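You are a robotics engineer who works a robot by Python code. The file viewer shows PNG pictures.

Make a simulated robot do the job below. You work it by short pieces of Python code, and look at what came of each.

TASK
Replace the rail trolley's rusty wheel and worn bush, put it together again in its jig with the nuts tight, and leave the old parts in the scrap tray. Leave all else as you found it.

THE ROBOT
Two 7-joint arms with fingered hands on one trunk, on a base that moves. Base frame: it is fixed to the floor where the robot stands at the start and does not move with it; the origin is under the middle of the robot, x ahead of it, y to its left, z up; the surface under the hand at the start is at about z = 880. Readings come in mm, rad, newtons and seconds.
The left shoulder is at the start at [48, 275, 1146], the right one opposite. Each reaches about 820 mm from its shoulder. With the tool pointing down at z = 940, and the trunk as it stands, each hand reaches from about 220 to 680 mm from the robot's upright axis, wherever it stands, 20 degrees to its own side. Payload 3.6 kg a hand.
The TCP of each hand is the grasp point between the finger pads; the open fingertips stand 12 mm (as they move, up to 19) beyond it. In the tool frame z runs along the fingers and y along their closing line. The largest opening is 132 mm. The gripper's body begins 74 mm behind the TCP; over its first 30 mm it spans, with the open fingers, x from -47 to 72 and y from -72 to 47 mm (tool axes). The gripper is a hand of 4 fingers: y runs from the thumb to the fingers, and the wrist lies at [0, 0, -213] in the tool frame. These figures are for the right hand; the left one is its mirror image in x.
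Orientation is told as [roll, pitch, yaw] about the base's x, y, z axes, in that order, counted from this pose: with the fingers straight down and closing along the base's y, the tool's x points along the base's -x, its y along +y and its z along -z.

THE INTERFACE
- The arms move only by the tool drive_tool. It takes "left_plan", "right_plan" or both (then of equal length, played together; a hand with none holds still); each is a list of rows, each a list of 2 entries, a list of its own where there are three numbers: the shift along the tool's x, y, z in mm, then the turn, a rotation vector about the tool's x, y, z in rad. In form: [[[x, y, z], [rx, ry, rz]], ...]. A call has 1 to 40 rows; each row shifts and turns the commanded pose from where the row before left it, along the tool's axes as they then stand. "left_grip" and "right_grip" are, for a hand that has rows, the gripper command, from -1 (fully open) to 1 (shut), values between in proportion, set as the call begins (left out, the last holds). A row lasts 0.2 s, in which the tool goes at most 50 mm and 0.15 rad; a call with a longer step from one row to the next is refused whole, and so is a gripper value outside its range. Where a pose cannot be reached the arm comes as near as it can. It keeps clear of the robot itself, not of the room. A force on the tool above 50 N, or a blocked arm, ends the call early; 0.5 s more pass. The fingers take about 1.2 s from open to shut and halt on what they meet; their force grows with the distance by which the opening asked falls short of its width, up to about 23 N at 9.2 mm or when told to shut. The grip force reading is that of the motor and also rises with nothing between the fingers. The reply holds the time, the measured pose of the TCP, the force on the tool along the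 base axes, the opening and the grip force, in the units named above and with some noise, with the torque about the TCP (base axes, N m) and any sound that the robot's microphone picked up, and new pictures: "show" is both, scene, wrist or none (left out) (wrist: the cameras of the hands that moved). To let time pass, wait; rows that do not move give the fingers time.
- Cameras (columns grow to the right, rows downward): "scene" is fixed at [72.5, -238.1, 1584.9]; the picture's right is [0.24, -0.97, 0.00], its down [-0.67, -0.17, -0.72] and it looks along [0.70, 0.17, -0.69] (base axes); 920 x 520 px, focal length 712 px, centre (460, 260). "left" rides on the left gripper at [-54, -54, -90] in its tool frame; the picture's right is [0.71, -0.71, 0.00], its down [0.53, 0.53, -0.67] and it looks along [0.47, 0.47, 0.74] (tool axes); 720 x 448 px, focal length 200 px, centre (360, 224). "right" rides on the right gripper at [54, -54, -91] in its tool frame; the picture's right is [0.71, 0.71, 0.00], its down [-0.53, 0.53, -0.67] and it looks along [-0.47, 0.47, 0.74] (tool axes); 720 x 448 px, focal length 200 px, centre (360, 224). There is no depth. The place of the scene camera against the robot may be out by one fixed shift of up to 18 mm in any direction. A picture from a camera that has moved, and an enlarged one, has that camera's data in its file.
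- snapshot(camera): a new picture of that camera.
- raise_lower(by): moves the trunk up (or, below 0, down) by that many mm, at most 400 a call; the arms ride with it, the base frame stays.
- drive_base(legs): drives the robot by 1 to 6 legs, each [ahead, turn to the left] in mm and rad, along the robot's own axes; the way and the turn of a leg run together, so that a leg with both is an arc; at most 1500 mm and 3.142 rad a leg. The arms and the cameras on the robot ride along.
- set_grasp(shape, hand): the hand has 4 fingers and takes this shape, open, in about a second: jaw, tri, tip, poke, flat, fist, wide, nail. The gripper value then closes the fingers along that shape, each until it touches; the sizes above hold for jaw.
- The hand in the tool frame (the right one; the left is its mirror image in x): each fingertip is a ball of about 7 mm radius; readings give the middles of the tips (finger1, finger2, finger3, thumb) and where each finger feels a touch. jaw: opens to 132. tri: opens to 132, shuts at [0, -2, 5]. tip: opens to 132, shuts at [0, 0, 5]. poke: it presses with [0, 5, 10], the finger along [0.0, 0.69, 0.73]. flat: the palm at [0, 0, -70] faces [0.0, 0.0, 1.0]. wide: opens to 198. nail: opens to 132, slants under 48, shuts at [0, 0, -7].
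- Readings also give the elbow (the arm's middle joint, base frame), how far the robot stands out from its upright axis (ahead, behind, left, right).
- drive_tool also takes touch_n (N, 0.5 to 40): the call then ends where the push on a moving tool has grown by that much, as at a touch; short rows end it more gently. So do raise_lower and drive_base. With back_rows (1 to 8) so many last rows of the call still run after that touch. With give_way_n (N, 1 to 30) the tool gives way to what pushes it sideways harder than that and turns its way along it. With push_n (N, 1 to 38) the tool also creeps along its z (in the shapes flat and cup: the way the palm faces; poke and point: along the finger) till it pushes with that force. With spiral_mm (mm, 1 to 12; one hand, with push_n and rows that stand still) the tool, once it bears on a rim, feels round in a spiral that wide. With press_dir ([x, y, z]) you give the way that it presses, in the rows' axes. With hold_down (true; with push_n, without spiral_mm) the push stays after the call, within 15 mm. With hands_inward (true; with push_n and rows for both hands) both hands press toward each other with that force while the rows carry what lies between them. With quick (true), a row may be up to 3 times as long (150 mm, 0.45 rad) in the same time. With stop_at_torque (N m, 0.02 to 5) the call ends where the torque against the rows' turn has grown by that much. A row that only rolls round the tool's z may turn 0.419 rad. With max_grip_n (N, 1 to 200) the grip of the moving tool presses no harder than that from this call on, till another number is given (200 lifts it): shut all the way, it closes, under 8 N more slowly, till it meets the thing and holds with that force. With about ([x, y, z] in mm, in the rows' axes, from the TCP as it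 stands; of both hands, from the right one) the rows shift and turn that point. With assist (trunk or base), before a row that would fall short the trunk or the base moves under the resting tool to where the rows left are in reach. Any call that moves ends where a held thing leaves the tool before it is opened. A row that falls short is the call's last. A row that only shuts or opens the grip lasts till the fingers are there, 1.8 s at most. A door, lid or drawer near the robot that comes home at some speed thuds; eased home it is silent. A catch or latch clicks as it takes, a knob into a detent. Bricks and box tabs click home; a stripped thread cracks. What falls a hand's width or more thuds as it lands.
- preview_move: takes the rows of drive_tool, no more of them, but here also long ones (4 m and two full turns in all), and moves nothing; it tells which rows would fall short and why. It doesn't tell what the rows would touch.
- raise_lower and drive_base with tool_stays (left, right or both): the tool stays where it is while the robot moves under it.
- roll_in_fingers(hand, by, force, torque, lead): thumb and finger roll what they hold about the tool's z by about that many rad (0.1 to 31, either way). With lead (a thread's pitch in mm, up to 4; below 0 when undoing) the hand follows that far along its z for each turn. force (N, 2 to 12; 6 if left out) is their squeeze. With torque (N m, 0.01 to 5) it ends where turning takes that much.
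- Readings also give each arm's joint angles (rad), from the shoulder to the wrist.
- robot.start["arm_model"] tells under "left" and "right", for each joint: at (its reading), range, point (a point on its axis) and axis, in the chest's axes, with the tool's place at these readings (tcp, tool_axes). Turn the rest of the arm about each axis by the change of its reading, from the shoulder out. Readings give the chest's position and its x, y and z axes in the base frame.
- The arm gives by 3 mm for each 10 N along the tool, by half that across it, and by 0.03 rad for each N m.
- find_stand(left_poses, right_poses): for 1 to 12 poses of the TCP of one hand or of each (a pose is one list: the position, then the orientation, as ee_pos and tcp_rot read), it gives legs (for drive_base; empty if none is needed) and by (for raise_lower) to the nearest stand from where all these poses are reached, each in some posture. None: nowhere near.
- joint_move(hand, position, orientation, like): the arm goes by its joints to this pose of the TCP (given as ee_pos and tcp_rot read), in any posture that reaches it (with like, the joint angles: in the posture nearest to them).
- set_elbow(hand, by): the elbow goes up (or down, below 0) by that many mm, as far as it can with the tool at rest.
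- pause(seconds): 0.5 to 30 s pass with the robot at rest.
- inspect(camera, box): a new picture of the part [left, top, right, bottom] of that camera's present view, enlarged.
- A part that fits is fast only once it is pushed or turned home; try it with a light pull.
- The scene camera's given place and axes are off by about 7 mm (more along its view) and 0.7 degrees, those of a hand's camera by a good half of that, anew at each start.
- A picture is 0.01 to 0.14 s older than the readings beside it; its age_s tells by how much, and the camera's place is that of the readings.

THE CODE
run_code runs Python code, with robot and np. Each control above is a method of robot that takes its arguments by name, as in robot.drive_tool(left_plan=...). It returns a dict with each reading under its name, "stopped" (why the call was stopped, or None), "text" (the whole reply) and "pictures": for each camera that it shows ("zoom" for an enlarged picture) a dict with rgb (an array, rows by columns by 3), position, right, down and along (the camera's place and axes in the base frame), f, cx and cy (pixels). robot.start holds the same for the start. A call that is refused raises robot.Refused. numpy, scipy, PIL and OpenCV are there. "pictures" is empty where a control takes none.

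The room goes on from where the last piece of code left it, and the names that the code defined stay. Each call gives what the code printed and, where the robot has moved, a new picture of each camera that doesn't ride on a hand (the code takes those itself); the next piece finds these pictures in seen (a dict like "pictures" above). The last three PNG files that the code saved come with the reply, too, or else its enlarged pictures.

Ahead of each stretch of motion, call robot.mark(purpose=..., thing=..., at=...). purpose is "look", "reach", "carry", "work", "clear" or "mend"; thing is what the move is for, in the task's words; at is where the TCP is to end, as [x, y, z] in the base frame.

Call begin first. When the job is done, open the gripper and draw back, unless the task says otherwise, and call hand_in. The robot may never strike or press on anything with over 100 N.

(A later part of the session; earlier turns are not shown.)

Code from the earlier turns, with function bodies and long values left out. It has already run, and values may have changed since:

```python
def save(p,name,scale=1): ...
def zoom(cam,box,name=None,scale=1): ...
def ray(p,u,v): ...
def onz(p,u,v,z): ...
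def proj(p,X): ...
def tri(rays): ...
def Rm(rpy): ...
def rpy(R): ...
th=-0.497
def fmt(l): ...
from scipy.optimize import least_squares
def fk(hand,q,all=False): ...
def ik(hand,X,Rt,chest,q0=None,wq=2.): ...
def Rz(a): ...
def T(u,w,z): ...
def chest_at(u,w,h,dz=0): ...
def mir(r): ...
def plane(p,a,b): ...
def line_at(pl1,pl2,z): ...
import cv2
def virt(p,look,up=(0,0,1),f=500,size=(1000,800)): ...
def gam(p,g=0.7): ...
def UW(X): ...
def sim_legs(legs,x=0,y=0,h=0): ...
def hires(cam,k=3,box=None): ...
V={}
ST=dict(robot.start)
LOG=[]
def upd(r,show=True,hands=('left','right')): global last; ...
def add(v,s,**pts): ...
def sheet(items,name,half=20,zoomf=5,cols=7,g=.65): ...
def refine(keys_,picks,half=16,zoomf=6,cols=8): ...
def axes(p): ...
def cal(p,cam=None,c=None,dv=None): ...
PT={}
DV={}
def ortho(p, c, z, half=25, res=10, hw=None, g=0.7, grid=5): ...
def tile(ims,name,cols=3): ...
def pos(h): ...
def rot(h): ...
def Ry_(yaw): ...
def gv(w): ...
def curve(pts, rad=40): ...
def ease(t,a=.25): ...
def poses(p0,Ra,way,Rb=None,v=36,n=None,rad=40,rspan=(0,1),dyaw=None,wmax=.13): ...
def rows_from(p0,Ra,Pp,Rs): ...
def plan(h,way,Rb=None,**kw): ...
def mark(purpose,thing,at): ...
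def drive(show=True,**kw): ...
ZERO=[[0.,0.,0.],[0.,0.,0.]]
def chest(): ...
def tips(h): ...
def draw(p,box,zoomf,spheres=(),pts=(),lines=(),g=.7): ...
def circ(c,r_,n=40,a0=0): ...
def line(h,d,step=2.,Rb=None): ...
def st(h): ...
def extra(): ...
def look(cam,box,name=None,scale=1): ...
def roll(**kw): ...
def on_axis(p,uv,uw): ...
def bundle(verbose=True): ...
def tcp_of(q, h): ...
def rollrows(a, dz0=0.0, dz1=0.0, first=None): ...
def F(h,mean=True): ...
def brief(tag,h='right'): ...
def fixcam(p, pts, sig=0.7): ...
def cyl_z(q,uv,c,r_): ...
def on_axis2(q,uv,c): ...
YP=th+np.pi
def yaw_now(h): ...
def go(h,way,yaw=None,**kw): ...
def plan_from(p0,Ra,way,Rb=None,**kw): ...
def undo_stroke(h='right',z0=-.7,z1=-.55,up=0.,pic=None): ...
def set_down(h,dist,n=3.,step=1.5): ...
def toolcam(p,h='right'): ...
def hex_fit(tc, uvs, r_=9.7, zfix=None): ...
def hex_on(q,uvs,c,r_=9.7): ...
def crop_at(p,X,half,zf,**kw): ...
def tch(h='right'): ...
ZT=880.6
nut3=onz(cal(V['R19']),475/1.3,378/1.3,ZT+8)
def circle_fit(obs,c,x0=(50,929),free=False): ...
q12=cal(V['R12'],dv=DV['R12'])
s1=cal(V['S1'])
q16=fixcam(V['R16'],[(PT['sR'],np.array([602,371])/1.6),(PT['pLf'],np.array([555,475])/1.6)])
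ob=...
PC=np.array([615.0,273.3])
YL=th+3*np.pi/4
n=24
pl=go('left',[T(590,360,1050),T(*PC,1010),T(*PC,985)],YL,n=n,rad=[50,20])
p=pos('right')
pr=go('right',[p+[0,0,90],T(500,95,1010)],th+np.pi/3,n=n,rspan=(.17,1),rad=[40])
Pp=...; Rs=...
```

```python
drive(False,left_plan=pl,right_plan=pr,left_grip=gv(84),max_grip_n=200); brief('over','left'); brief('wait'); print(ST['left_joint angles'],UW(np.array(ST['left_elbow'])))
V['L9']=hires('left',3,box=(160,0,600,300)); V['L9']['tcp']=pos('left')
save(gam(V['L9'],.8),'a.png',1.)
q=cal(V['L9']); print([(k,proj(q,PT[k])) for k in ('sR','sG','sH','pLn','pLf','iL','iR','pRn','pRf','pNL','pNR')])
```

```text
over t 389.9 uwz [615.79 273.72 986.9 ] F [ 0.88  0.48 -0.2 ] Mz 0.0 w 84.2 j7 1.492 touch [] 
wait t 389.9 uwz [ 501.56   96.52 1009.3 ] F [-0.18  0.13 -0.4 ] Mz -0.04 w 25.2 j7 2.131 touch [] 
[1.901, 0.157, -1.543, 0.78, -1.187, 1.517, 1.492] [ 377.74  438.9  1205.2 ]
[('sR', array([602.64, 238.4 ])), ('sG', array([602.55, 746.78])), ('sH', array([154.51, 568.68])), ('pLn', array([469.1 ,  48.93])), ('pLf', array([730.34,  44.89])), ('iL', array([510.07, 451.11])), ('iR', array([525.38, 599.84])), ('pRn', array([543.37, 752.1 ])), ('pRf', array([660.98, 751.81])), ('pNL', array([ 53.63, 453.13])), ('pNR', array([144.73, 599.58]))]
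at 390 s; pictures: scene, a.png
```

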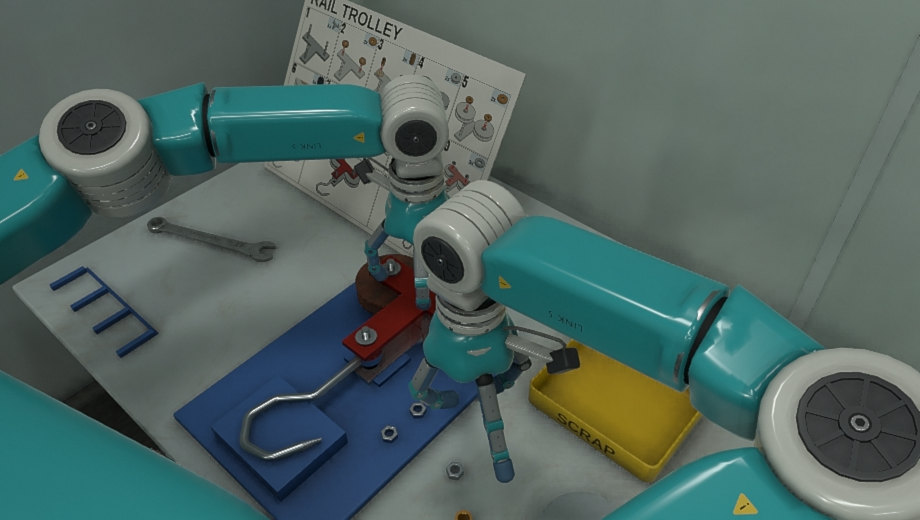

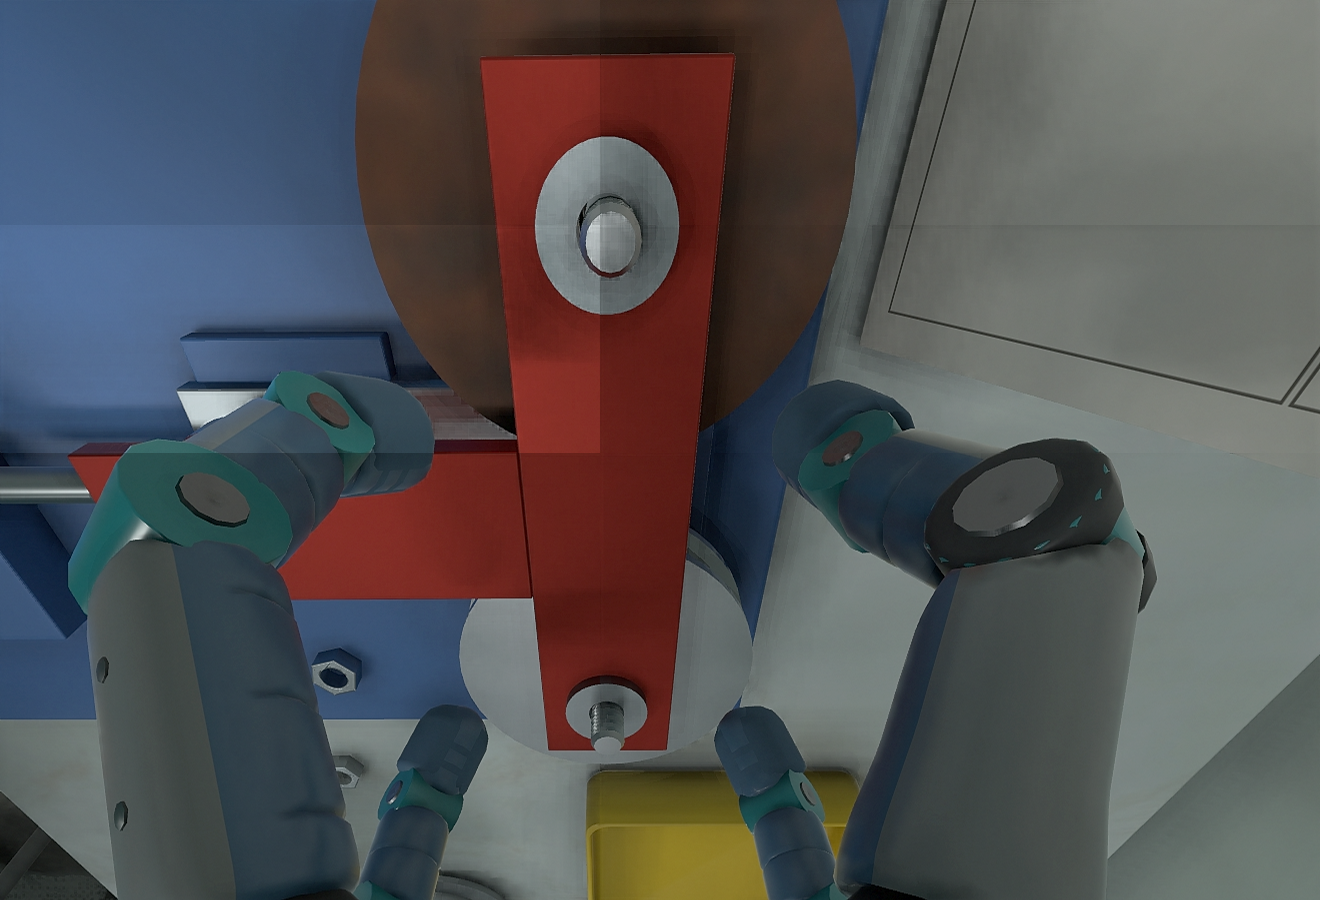

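```python
pts={'sR':(610,242),'sG':(608,744),'pLn':(481,58),'pLf':(735,55),'iL':(518,453),'iR':(531,598),'pRn':(548,750),'pRf':(667,750),'pNL':(68,456)}
q=fixcam(V['L9'],[(PT[k],uv) for k,uv in pts.items()],sig=1.)
print({k:np.round(proj(q,PT[k])-uv,1) for k,uv in pts.items()})
pT,RT=tcp_of(q,'left'); print(UW(pT),rpy(RT)*1e3,YL)
pT[2]=(pT[2]+pos('left')[2]+985)/3
drive(False,left_plan=plan_from(pT,RT,[T(*PC,944.0)],Ry_(YL),n=6)+[ZERO]); brief('down','left')
V['L10']=look('left',[240,60,480,300],'a.png',1.5)
```

```text
{'sR': array([1.6, 2.2]), 'sG': array([-0.6,  0.4]), 'pLn': array([-0. ,  0.7]), 'pLf': array([ 1.9, -0.2]), 'iL': array([-0.3, -0.8]), 'iR': array([0.6, 1. ]), 'pRn': array([0.1, 0. ]), 'pRf': array([-2.3, -0.3]), 'pNL': array([-0.4, -1.8])}
[612.72 273.67 986.4 ] [  -1.97    0.   1855.68] 1.859194490192345
down t 391.5 uwz [615.95 273.01 944.3 ] F [ 0.68 -0.2  -0.2 ] Mz 0.0 w 84.2 j7 1.497 touch []
at 392 s; pictures: scene, a.png
```

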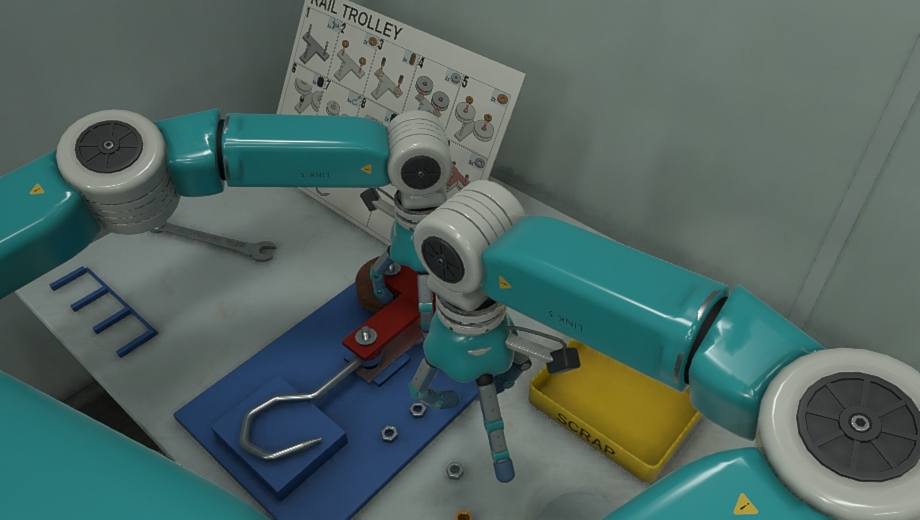

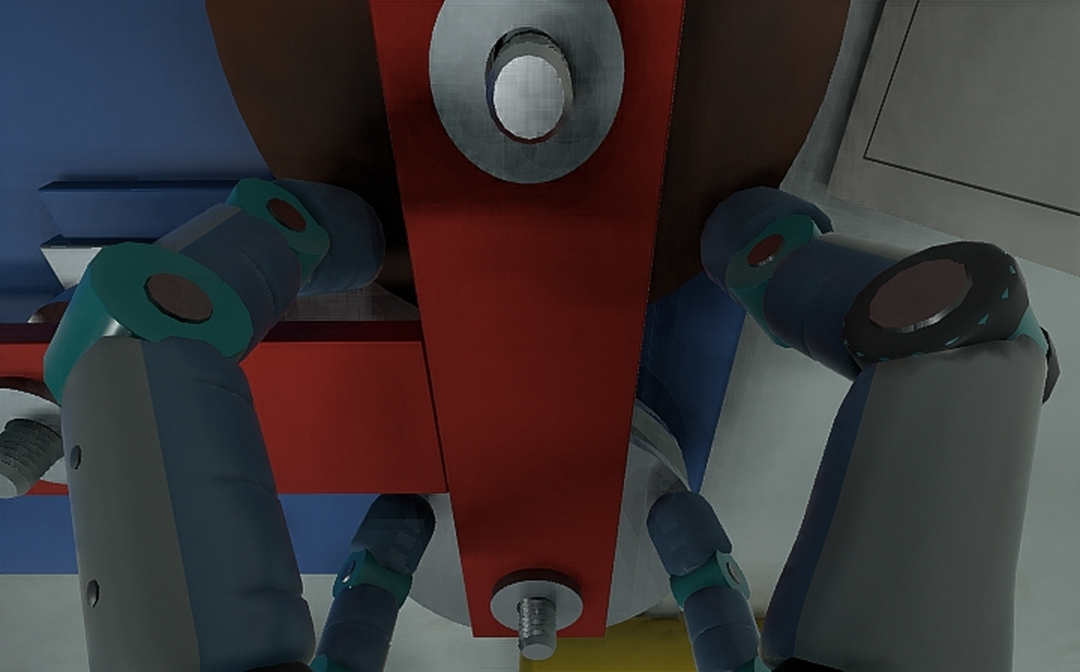

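```python
mark('work','red plate',T(*PC,944))
d=rot('left').T@T(-.9,0,-.4)
drive(False,left_plan=[[[float(x) for x in d],[0,0,0]]]+[ZERO]*4,left_grip=1.); brief('grip','left'); print(ST['left_fingertips'],ST['left_finger_force'],ST['left_moment'])
V['L11']=look('left',[240,60,480,300],'a.png',1.5)
```

```text
grip t 394.0 uwz [620.37 275.98 945.5 ] F [ 7.35 -3.97  7.58] Mz 0.23 w 51.3 j7 1.497 touch [] 
[[-46.1, 0.2, 6.0], [0.6, 45.1, 5.4], [24.5, 0.1, 5.8], [-0.2, -27.6, 4.9]] 0.2 [0.0, -0.42, 0.23]
at 394 s; pictures: scene, a.png
```

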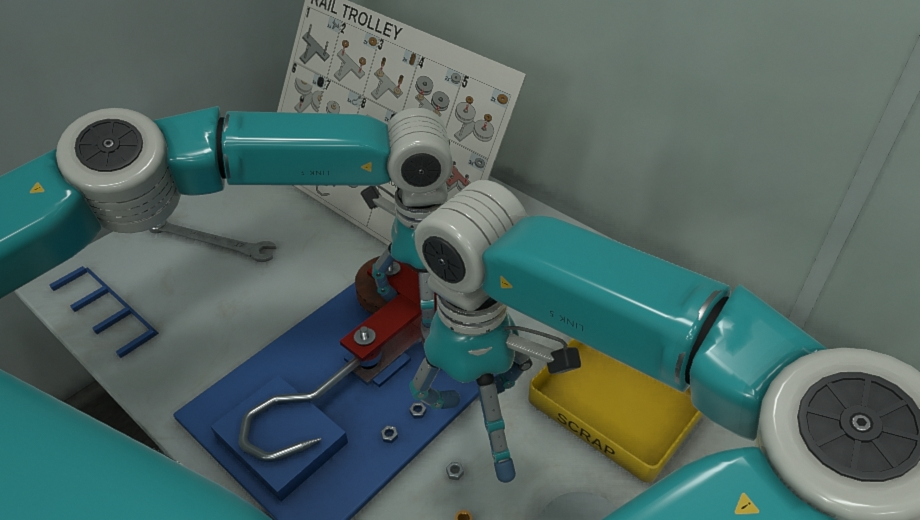

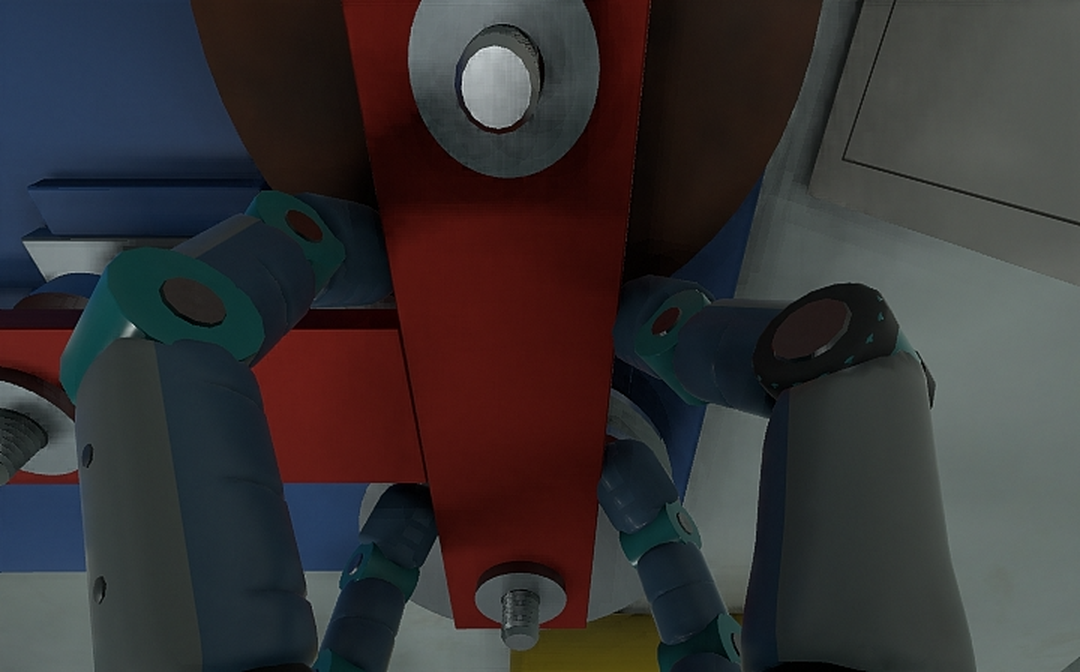

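```python
upd(robot.pause(seconds=0.6),False); brief('pause','left'); print(ST['left_fingertips'],ST['left_finger_force'],ST['left_moment'],ST['left_force'],last.get('left_touch'))
V['L11']=look('left',[240,60,480,300],'a.png',1.5)
```

```text
pause t 394.6 uwz [623.32 282.7  946.  ] F [ 9.43 10.91  4.79] Mz 0.17 w 50.0 j7 1.515 touch [[-0.6, 45.1, 4.5], [18.5, 1.5, 5.3]] 
[[-47.8, -0.3, 4.9], [-0.4, 48.7, 5.1], [18.5, 0.3, 6.0], [-0.1, -26.4, 5.2]] 20.0 [-0.33, 0.65, 0.17] [11.1, 4.7, 2.5] [None, [-0.6, 45.1, 4.5], [18.5, 1.5, 5.3], None]
at 395 s; pictures: scene, a.png
```

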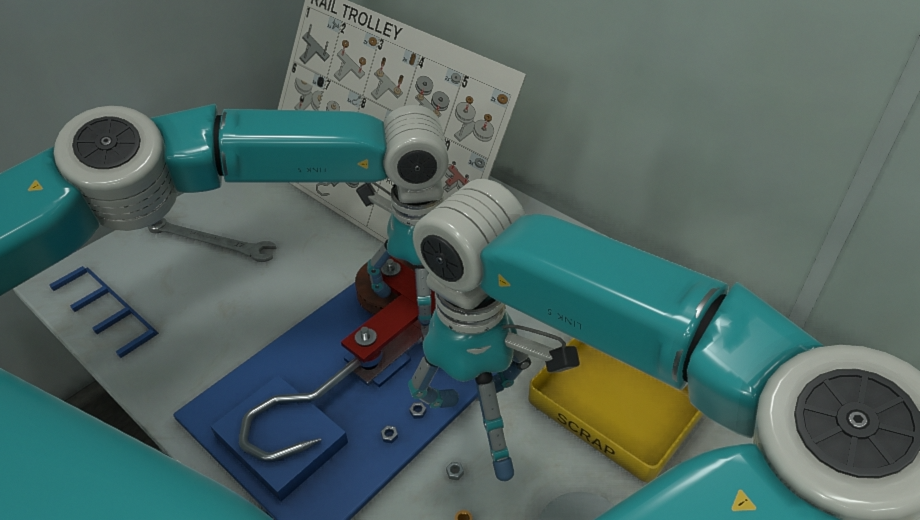

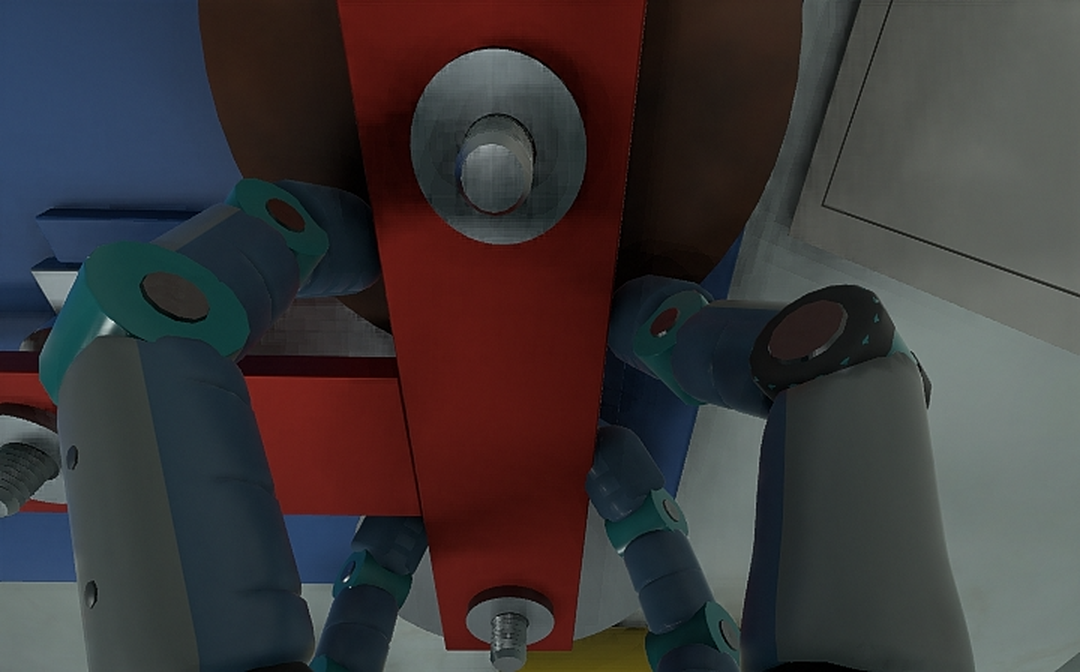

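```python
pl=robot.snapshot(camera='left')['pictures']['left']
ps=hires('scene',2)
pr=robot.snapshot(camera='right')['pictures']['right']
from PIL import Image
Image.fromarray(cv2.resize(np.asarray(pl['rgb']).astype(np.uint8),None,fx=2,fy=2,interpolation=cv2.INTER_CUBIC)).save('l.png')
Image.fromarray(ps['rgb']).save('s.png')
Image.fromarray(cv2.resize(np.asarray(pr['rgb']).astype(np.uint8),None,fx=2,fy=2,interpolation=cv2.INTER_CUBIC)).save('r.png')
```

```text
at 395 s; pictures: l.png, s.png, r.png
```

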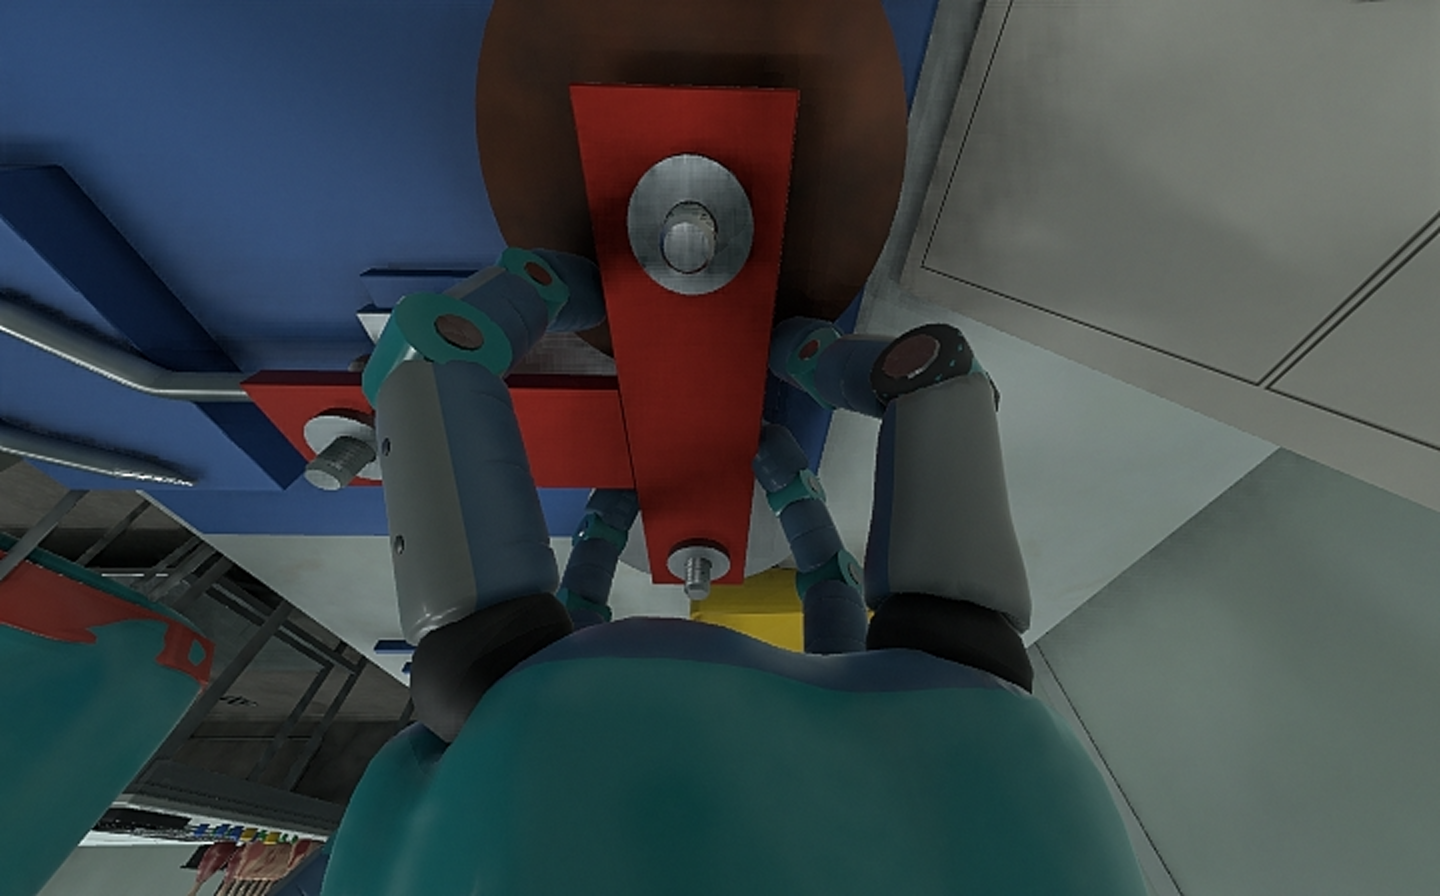

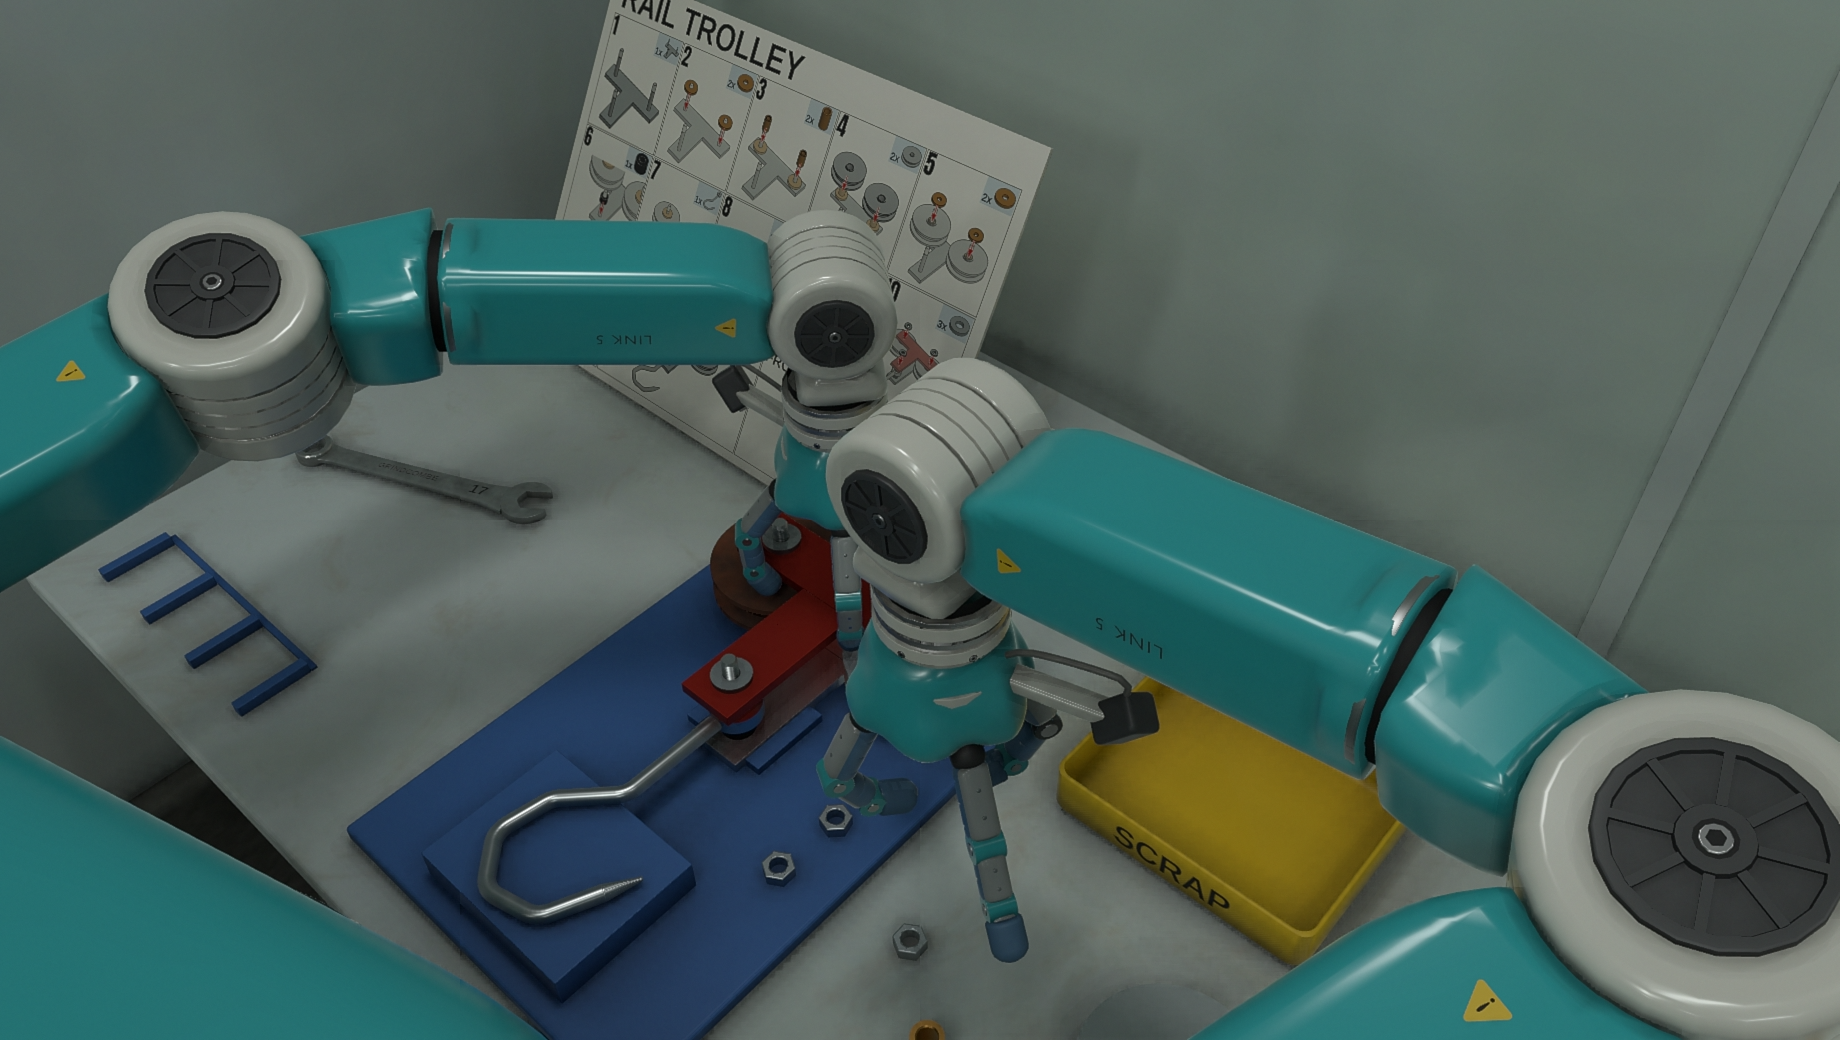

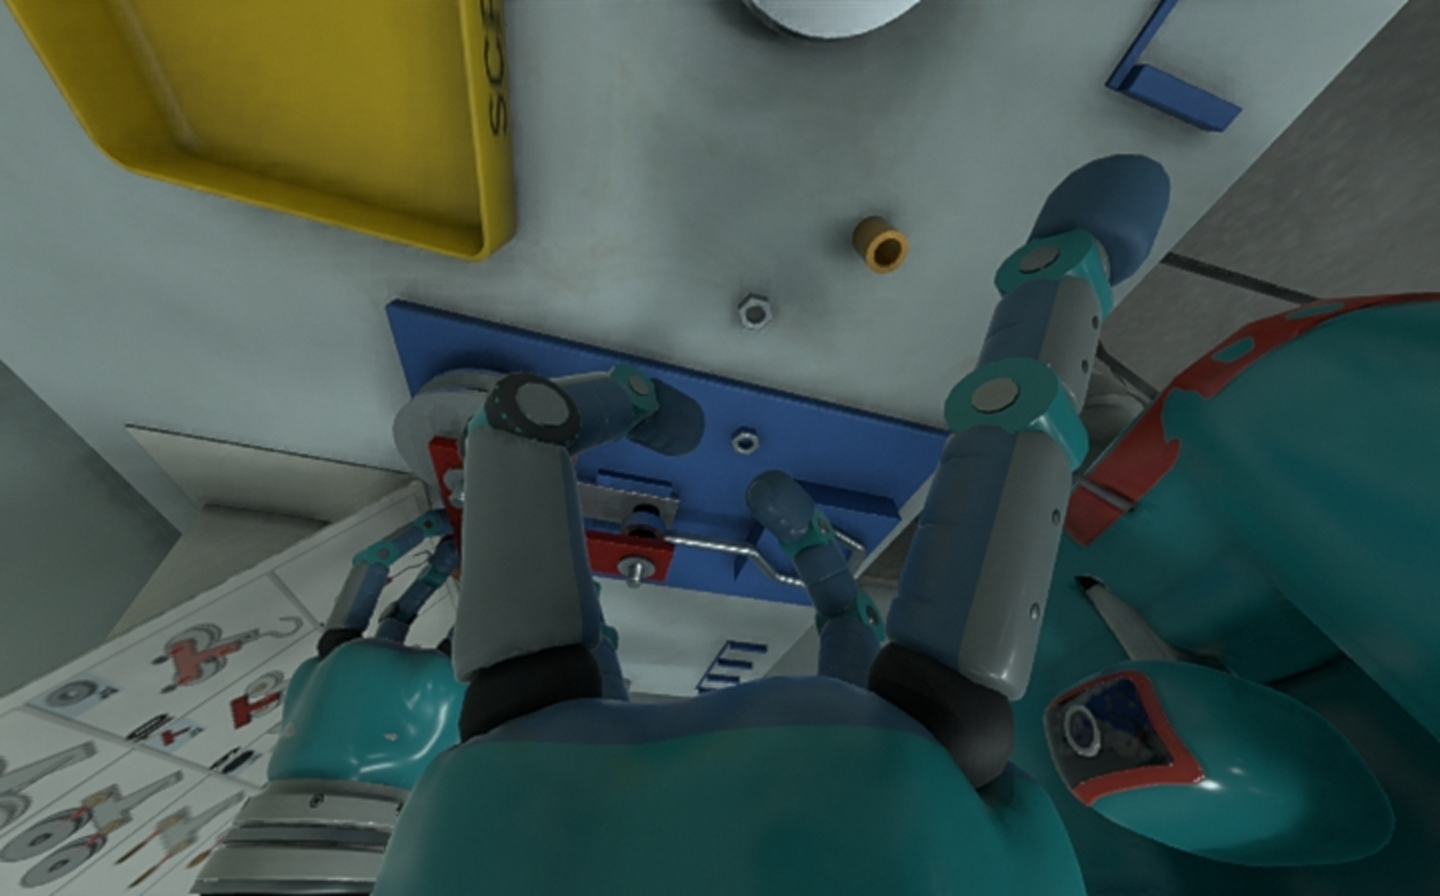

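```python
for i,l in enumerate(LOG):
    for h in('left','right'):
        if h+'_fingertips' in l:
            sh=l.get(h+'_shape')
            if (h=='right' and sh in('tip','nail') and i%1==0 and (i==0 or abs(l[h+'_grip_width']-LOG[i-1].get(h+'_grip_width',0))>1.5)) or (h=='left' and i>len(LOG)-8):
                print(i,h,sh,'w',l[h+'_grip_width'],'gf',l[h+'_finger_force'],np.round(l[h+'_fingertips'],0).astype(int).tolist(),sum(1 for t in (l.get(h+'_touch') or []) if t), np.round(UW(np.array(l[h+'_ee_pos'])),1) if h=='left' else '', l[h+'_force'] if h=='left' else '')
```

```text
2 right nail w 31.3 gf 0.1 [[95, 0, -8], [0, 22, -8], [-96, 1, -8], [-1, -23, -7]] 0  
6 right nail w 15.6 gf 23.4 [[81, 0, 2], [0, 16, -6], [-81, 0, 1], [0, -16, -6]] 2  
7 right nail w 24.8 gf 0.1 [[92, 1, -7], [0, 19, -7], [-96, 0, -10], [0, -20, -6]] 0  
8 right nail w 11.9 gf 23.1 [[88, 0, -2], [0, 14, -8], [-91, 1, -5], [1, -12, -7]] 2  
15 right nail w 20.6 gf 0.1 [[92, 0, -5], [0, 18, -7], [-96, 0, -9], [0, -18, -7]] 0  
16 right nail w 24.6 gf 0.1 [[96, 0, -9], [0, 19, -7], [-96, 0, -9], [1, -20, -7]] 0  
17 right nail w 11.8 gf 23.3 [[76, 0, 4], [0, 13, -7], [-75, 0, 4], [0, -14, -7]] 2  
18 right nail w 25.8 gf 0.1 [[95, 0, -8], [0, 19, -7], [-96, 0, -9], [0, -20, -6]] 0  
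19 right nail w 10.8 gf 22.4 [[74, 0, 4], [0, 13, -7], [-75, 1, 4], [0, -14, -8]] 2  
20 right nail w 24.9 gf 0.2 [[93, 0, -6], [0, 19, -6], [-93, 0, -7], [0, -19, -8]] 0  
21 right nail w 12.6 gf 23.2 [[81, 0, 2], [0, 13, -8], [-83, 0, 1], [0, -13, -7]] 2  
22 right nail w 25.0 gf 0.1 [[97, 0, -11], [0, 19, -7], [-96, 0, -9], [0, -19, -6]] 0  
23 right nail w 10.2 gf 23.0 [[76, 0, 4], [0, 12, -6], [-76, 0, 4], [0, -12, -6]] 2  
24 right nail w 24.7 gf 0.0 [[93, -1, -6], [0, 19, -6], [-92, 0, -6], [0, -20, -5]] 0  
25 right nail w 9.9 gf 23.5 [[76, 0, 4], [1, 12, -6], [-75, 0, 4], [0, -12, -5]] 2  
26 right nail w 23.9 gf 0.1 [[96, -1, -10], [0, 19, -7], [-96, 0, -8], [0, -19, -6]] 0  
27 right nail w 12.0 gf 22.9 [[75, -1, 4], [-1, 12, -7], [-77, 0, 4], [0, -14, -6]] 2  
37 right nail w 24.6 gf 0.0 [[96, -1, -9], [0, 19, -7], [-91, 0, -5], [0, -19, -6]] 0  
68 right nail w 127.1 gf 0.2 [[90, 1, -4], [0, 71, 7], [-93, 0, -6], [0, -72, 6]] 0  
69 right nail w 24.5 gf 0.0 [[95, 0, -8], [0, 20, -7], [-95, 0, -9], [0, -19, -7]] 0  
70 right nail w 10.7 gf 22.3 [[76, 0, 4], [0, 12, -6], [-82, -1, 0], [0, -13, -7]] 2  
71 right nail w 25.4 gf 0.0 [[96, 0, -9], [-1, 20, -7], [-92, -1, -6], [-1, -18, -7]] 0  
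72 right nail w 1.0 gf 0.0 [[96, 0, -9], [-1, 6, -8], [-95, 0, -8], [0, -7, -6]] 2  
73 right nail w 28.8 gf 0.1 [[95, 0, -8], [0, 21, -8], [-97, 0, -9], [0, -21, -7]] 0  
75 right nail w 11.0 gf 23.4 [[84, 0, 0], [0, 13, -6], [-76, 0, 4], [0, -12, -8]] 2  
76 right nail w 26.1 gf 0.1 [[96, 1, -10], [0, 20, -7], [-96, 1, -10], [1, -18, -7]] 0  
77 right nail w 12.4 gf 22.9 [[76, 1, 4], [0, 13, -7], [-75, 0, 4], [1, -12, -7]] 2  
78 right nail w 25.6 gf 0.0 [[96, 0, -9], [0, 19, -7], [-92, 0, -7], [0, -19, -7]] 0  
79 right nail w 11.5 gf 23.4 [[76, 0, 3], [0, 12, -7], [-76, 0, 4], [0, -12, -8]] 2  
80 right nail w 24.0 gf 0.1 [[96, 0, -9], [0, 20, -7], [-95, 1, -8], [0, -19, -8]] 0  
81 right nail w 12.6 gf 22.4 [[76, 0, 4], [0, 14, -7], [-75, 0, 4], [0, -13, -8]] 2  
82 right nail w 0.0 gf 9.4 [[95, 0, -8], [-1, 5, -7], [-96, -1, -7], [-1, -6, -7]] 0  
83 right nail w 27.8 gf 0.1 [[95, 0, -8], [1, 21, -6], [-90, 0, -4], [0, -20, -7]] 0  
88 right nail w 131.5 gf 0.2 [[87, 0, -2], [0, 65, 8], [-88, 0, -3], [0, -69, 7]] 0  
89 right nail w 25.7 gf 0.1 [[96, 0, -10], [-1, 19, -7], [-91, 1, -5], [0, -19, -7]] 0  
91 right nail w 13.3 gf 23.2 [[94, 0, -7], [0, 13, -7], [-94, 1, -7], [1, -11, -8]] 2  
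92 right nail w 10.0 gf 22.6 [[84, 0, 0], [0, 11, -8], [-84, 0, 0], [0, -13, -7]] 2  
93 right nail w 30.5 gf 0.0 [[92, 1, -5], [0, 22, -6], [-96, 0, -9], [0, -21, -7]] 0  
94 right nail w 14.1 gf 7.4 [[87, 0, -3], [0, 13, -7], [-88, 0, -3], [0, -13, -8]] 2  
96 right nail w 30.3 gf 0.0 [[93, 0, -7], [0, 22, -7], [-96, 1, -10], [0, -22, -6]] 0  
97 right tip w 128.6 gf 0.0 [[94, 0, -9], [1, 70, 6], [-96, 1, -10], [0, -72, 7]] 0  
98 right tip w 28.0 gf 0.0 [[96, 0, -9], [0, 21, 5], [-91, 0, -5], [0, -21, 4]] 0  
99 right tip w 13.0 gf 12.0 [[89, 0, -3], [0, 12, 5], [-90, -1, -3], [0, -12, 5]] 2  
119 right nail w 129.1 gf 0.0 [[89, 0, -4], [1, 72, 6], [-90, 0, -5], [0, -70, 6]] 0  
120 right nail w 28.1 gf 0.0 [[96, 0, -10], [0, 18, -8], [-96, 0, -8], [0, -20, -9]] 0  
122 right nail w 14.3 gf 14.0 [[84, 0, 1], [0, 12, -8], [-86, 0, -2], [-1, -13, -9]] 2  
123 right nail w 10.4 gf 14.2 [[85, 0, 0], [0, 8, -10], [-76, -1, 4], [0, -10, -9]] 2  
124 left jaw w 84.2 gf 0.1 [[-49, 0, 5], [0, 48, 5], [48, 0, 5], [0, -48, 5]] 0 [ 550.4  505.5 1076.5] [0.1, -0.4, 0.1]
125 left jaw w 84.2 gf 0.1 [[-49, 0, 5], [0, 48, 5], [48, 0, 5], [0, -48, 5]] 0 [ 550.4  505.5 1076.5] [0.2, 0.8, 0.2]
126 left jaw w 84.2 gf 0.1 [[-49, 0, 5], [0, 48, 5], [48, 0, 5], [0, -48, 5]] 0 [ 550.4  505.5 1076.5] [-0.3, -0.3, 0.7]
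126 right nail w 24.6 gf 0.0 [[91, 0, -6], [0, 20, -6], [-94, 0, -8], [0, -19, -7]] 0  
127 left jaw w 84.2 gf 0.1 [[-49, 0, 5], [0, 48, 5], [48, 0, 5], [0, -48, 5]] 0 [615.8 273.7 986.9] [1.0, 0.0, -0.2]
128 left jaw w 84.2 gf 0.1 [[-49, 0, 5], [0, 48, 5], [48, 0, 5], [0, -48, 5]] 0 [616.  273.  944.3] [0.5, -0.5, -0.2]
129 left jaw w 51.3 gf 0.2 [[-46, 0, 6], [1, 45, 5], [24, 0, 6], [0, -28, 5]] 0 [620.4 276.  945.5] [13.8, -1.4, 6.8]
130 left jaw w 50.0 gf 20.0 [[-48, 0, 5], [0, 49, 5], [18, 0, 6], [0, -26, 5]] 2 [623.3 282.7 946. ] [11.1, 4.7, 2.5]
at 395 s; pictures: none, as the robot has not moved
```

```python
a=look('left',[260,130,440,300],'a.png',1.3)
b=look('left',[330,140,450,260],'b.png',1.3)
save(gam(a,.6),'a.png',1.3); save(gam(b,.6),'b.png',1.3)
for i,l in enumerate(LOG):
    if l.get('right_shape')=='jaw' and l.get('right_touch') and any(l['right_touch']):
        print(i,l['right_finger_force'],np.round(l['right_fingertips'],1).tolist(),l['right_touch'])
```

```text
40 10.1 [[13.8, 0.0, 2.2], [-0.4, 14.5, 2.8], [-14.8, 0.4, 2.6], [0.1, -23.7, 3.6]] [None, [-1.4, 10.3, 2.6], [-10.7, 1.7, 6.1], None]
41 22.5 [[8.8, 0.8, 1.0], [-0.2, 11.9, 2.3], [-12.0, -0.5, 0.6], [0.2, -9.5, -0.4]] [[7.3, 2.2, 7.1], [-1.2, 10.0, 6.2], [-9.2, 1.5, 5.6], [-1.1, -9.8, 7.0]]
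42 23.4 [[8.8, 0.8, 1.0], [-0.2, 11.9, 2.3], [-12.0, -0.5, 0.6], [0.2, -9.5, -0.4]] [[6.8, 2.7, 6.5], [-0.9, 8.4, 5.7], [-9.8, 2.0, 5.9], [-0.6, -10.3, 6.3]]
44 23.3 [[13.1, 0.4, 6.6], [0.2, 12.9, 4.8], [-13.9, 0.0, 5.3], [-0.4, -11.9, 5.3]] [[12.1, -1.2, 12.3], [1.3, 10.4, 9.5], [-11.6, -0.1, 12.4], [-1.2, -8.5, 5.8]]
46 23.5 [[11.1, 0.1, 6.0], [0.2, 12.8, 5.7], [-14.3, 0.5, 5.0], [0.2, -11.7, 4.2]] [[8.8, 0.5, 7.7], [1.1, 10.4, 4.5], [-10.8, -1.2, 6.8], [0.3, -8.6, 4.4]]
48 23.0 [[12.0, -0.3, 4.7], [0.3, 13.7, 3.6], [-12.1, 0.8, 4.1], [-0.6, -12.8, 4.5]] [[8.6, 0.5, 4.4], [0.7, 9.4, 3.6], [-8.2, -1.4, 4.9], [-1.7, -9.4, 4.0]]
50 16.0 [[11.1, 0.2, 4.9], [0.2, 12.9, 5.2], [-13.2, 0.1, 3.9], [0.5, -11.0, 5.0]] [[6.9, 0.9, 5.3], [0.4, 10.2, 3.8], [-9.0, -1.3, 4.8], [-0.8, -9.3, 4.2]]
52 15.8 [[12.3, 0.1, 3.7], [-0.1, 12.6, 5.0], [-12.2, -0.4, 5.5], [0.2, -11.5, 5.4]] [[9.4, 1.7, 4.1], [0.8, 8.8, 5.6], [-8.9, -0.9, 5.4], [-0.9, -9.0, 5.1]]
53 16.9 [[12.3, 0.1, 3.7], [-0.1, 12.6, 5.0], [-12.2, -0.4, 5.5], [0.2, -11.5, 5.4]] [[9.8, 1.4, 4.3], [0.8, 9.2, 5.3], [-9.6, -0.9, 5.5], [-0.4, -8.8, 5.8]]
54 16.0 [[12.7, -0.2, 5.1], [-0.1, 12.6, 5.0], [-12.2, -0.4, 5.5], [0.2, -11.5, 5.4]] [[9.0, 1.3, 5.7], [1.0, 9.5, 5.2], [-8.8, -0.6, 5.0], [-1.0, -9.3, 5.0]]
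55 18.6 [[12.7, -0.2, 5.1], [-0.1, 12.6, 5.0], [-12.2, -0.4, 5.5], [0.2, -11.5, 5.4]] [[8.7, 1.1, 4.7], [0.3, 8.3, 4.8], [-9.3, -1.0, 6.0], [-1.3, -9.2, 5.2]]
59 23.0 [[7.1, -0.5, 2.8], [0.4, 5.6, 2.0], [-5.9, 0.7, 2.7], [-0.2, -2.0, -0.6]] [[5.1, -1.1, 8.9], [0.1, 2.7, 4.3], [-4.8, -1.6, 7.5], None]
61 6.3 [[11.1, -0.4, 5.8], [0.2, 13.4, 4.5], [-10.4, -0.6, 4.1], [0.0, -9.6, 3.4]] [[8.4, 0.9, 5.1], [-1.7, 10.8, 8.2], [-10.3, 2.9, 9.6], [-0.4, -5.8, 4.9]]
62 5.2 [[11.9, 0.2, 4.5], [0.4, 7.8, 2.0], [-11.9, 0.0, 4.1], [-0.1, -5.8, 2.4]] [None, [0.2, 3.9, 6.4], None, [-1.3, -3.4, 5.9]]
64 0.0 [[22.8, -0.3, 4.8], [0.2, 23.3, 5.4], [-23.0, 0.3, 5.1], [-0.3, -23.3, 5.8]] [None, [2.6, 21.9, 13.2], None, None]
65 16.3 [[19.6, 0.5, 4.1], [-0.8, 13.1, 5.2], [-19.4, -0.7, 4.2], [0.2, -10.5, 3.4]] [None, [-0.9, 11.3, 11.9], None, None]
66 4.5 [[11.3, -0.2, 2.7], [-0.3, 10.7, 3.5], [-13.0, 0.2, 1.5], [-0.3, -10.2, 2.7]] [None, None, None, [-0.5, -5.9, 6.4]]
at 395 s; pictures: a.png, b.png
```

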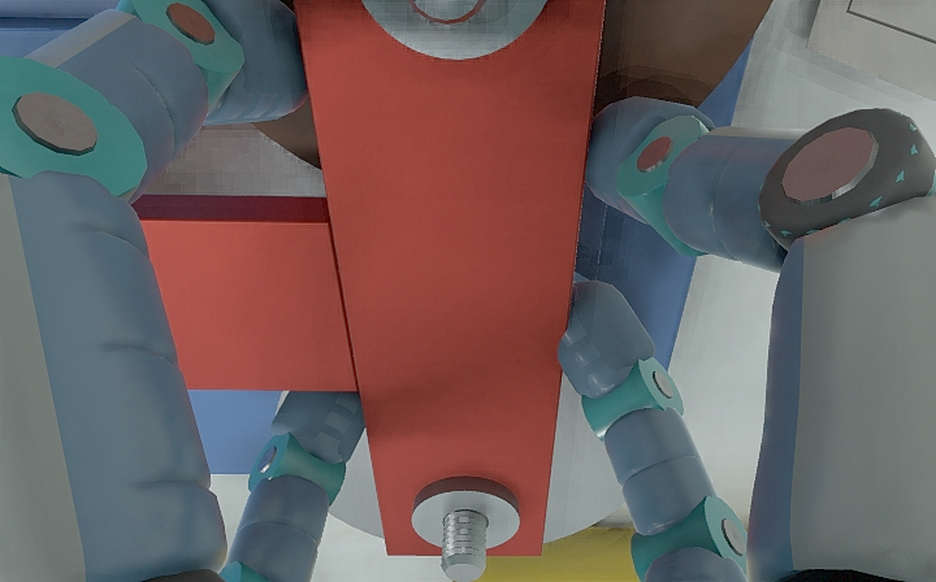

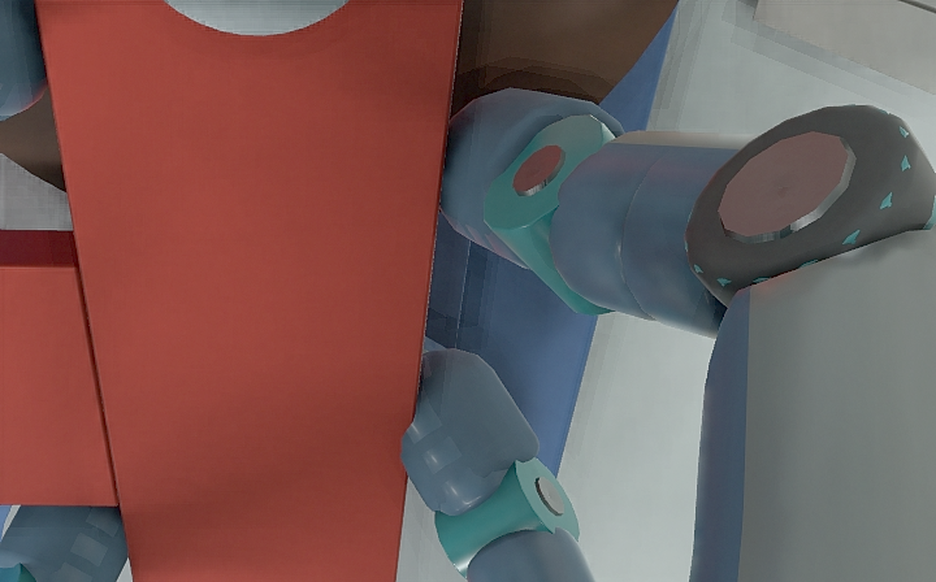

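```python
tgt=T(571,273.3,992)
mark('mend','red side plate of the trolley',tgt)
drive(False,left_plan=[ZERO]*4,left_grip=gv(100),max_grip_n=200); st('left'); print(ST['left_fingertips'],tch('left'))
p=pos('left')
rows=go('left',[np.r_[p[:2],990],tgt],YP,rspan=(.35,1),rad=12,n=12)
pv=robot.preview_move(left_plan=rows); print(pv['text'])
```

```text
left uwz [621.96 280.82 947.4 ] rpy [ -17.    2. 1890.] F [-0.53  1.19  0.  ] M [ 0.02 -0.01 -0.01] w 101.2 gf 0.0 t 397.2 stop None
[[-56.4, 0.0, 4.9], [0.5, 56.5, 5.1], [55.9, 0.2, 4.9], [0.2, -56.4, 4.8]] []
every row is in reach
left fingertips at the last pose, as now bent (base frame): [[576.0, -6.0, 985.0], [596.0, -84.0, 985.0], [673.0, -63.0, 983.0], [653.0, 14.0, 983.0]]
at 397 s; pictures: scene
```

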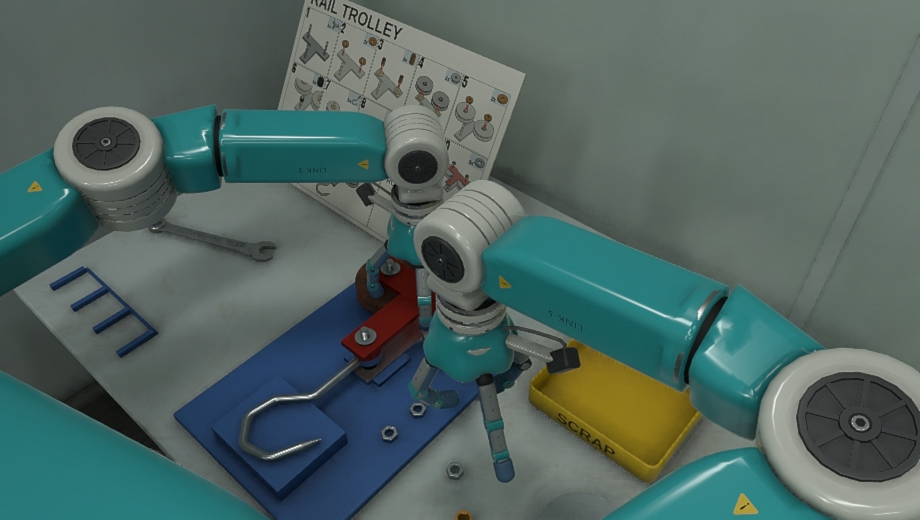

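```python
print(last['text'])
upd(robot.pause(seconds=.5),False); st('left'); print(ST['left_joint angles'])
pv=robot.preview_move(left_plan=[ZERO]); print(pv['text'])
print(pos('left')+np.array(ST['left_fingertips'])@rot('left').T)
```

```text
time_s: 397.2
left_ee_pos: [680.6, -49.7, 947.4]
left_tcp_rot: [-0.017, 0.002, 1.89]
left_force: [0.1, 1.3, 0.0]
left_mean force: [0.71, -1.32, 1.27]
left_moment: [0.01, -0.02, -0.01]
left_grip_width: 101.2
left_finger_force: 0.0
left_shape: jaw
left_fingertips: [[-56.4, 0.0, 4.9], [0.5, 56.5, 5.1], [55.9, 0.2, 4.9], [0.2, -56.4, 4.8]]
left_joint angles: [1.838, 0.141, -1.581, 0.775, -1.222, 1.452, 1.511]
left_elbow: [547.3, 208.0, 1186.3]
right_ee_pos: [485.7, -155.0, 1010.5]
right_tcp_rot: [0.0, -0.002, 0.556]
right_force: [0.8, -0.2, -0.3]
right_mean force: [-0.04, -0.21, -0.07]
right_moment: [0.01, -0.01, 0.01]
right_grip_width: 25.2
right_finger_force: 0.2
right_shape: nail
right_fingertips: [[91.3, -0.5, -6.1], [-0.1, 19.6, -6.4], [-90.5, 0.2, -4.0], [0.4, -18.6, -6.7]]
right_joint angles: [1.766, 1.138, -1.384, 2.136, -1.251, 1.473, 2.129]
right_elbow: [333.9, -397.6, 1244.8]
left joints allow a turn about the tool's z of: [4.363, -1.571]
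trunk travel left (down, up): [-396.0, 280.0]
robot x, y, heading: [171.8, 116.4, -0.234]
stands out: [601.0, 251.0, 352.0, 531.0]
chest position: [180.0, 113.3, 1119.0]
chest axes: [[0.9715, -0.2335, -0.0406], [0.2337, 0.9723, 0.0], [0.0395, -0.0095, 0.9992]]
left uwz [622.   280.95 947.4 ] rpy [ -17.    2. 1890.] F [-0.01  0.22  0.2 ] M [ 0.02 -0.01  0.  ] w 101.2 gf 0.1 t 397.7 stop None
[1.838, 0.141, -1.581, 0.775, -1.222, 1.452, 1.511]
every row is in reach
left fingertips at the last pose, as now bent (base frame): [[656.0, 0.0, 939.0], [617.0, -71.0, 939.0], [688.0, -108.0, 939.0], [727.0, -38.0, 939.0]]
[[ 663.08    3.97  942.39]
 [ 627.3   -67.79  941.34]
 [ 698.13 -102.72  942.61]
 [ 734.39  -32.08  943.56]]
at 398 s; pictures: scene
```

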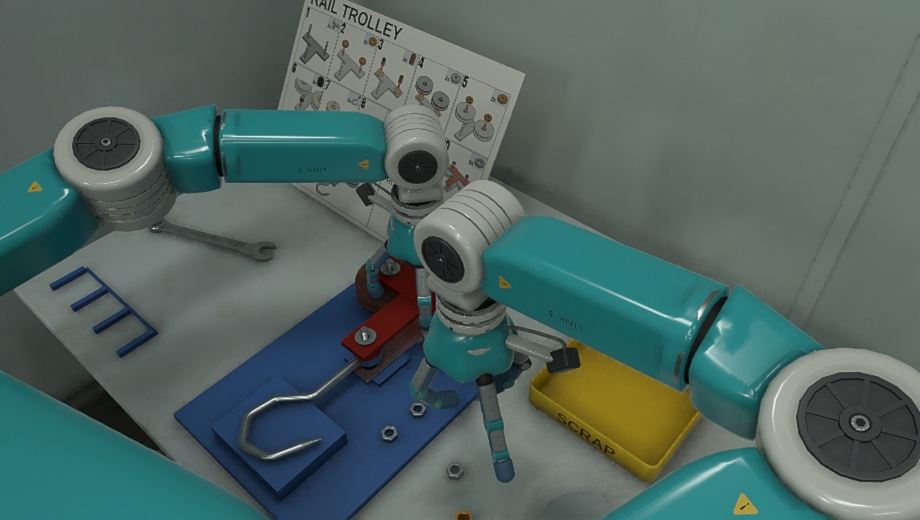

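```python
p=pos('left')
tgt=T(573,276,994)
mark('mend','red side plate of the trolley',tgt)
rows=go('left',[np.r_[p[:2],992],tgt],YP,rspan=(.35,1),rad=12,n=12)
drive(False,left_plan=rows); st('left'); print(ST['left_joint angles'],ST['left_elbow'])
pv=robot.preview_move(left_plan=[ZERO]); print(pv['text'])
print(pos('left')+np.array(ST['left_fingertips'])@rot('left').T)
```

```text
left uwz [568.03 268.86 991.1 ] rpy [  13.  -11. 2620.] F [-0.41  0.12 -1.2 ] M [-0.01  0.   -0.03] w 101.2 gf 0.0 t 400.5 stop None
[1.953, 0.309, -1.595, 1.14, -1.11, 1.417, 2.438] [554.1, 245.1, 1238.5]
every row is in reach
left fingertips at the last pose, as now bent (base frame): [[579.0, -5.0, 987.0], [599.0, -83.0, 987.0], [676.0, -62.0, 985.0], [657.0, 15.0, 985.0]]
[[578.52  -6.43 986.82]
 [599.71 -83.77 986.73]
 [675.79 -62.55 985.59]
 [655.69  14.27 985.57]]
at 400 s; pictures: scene
```

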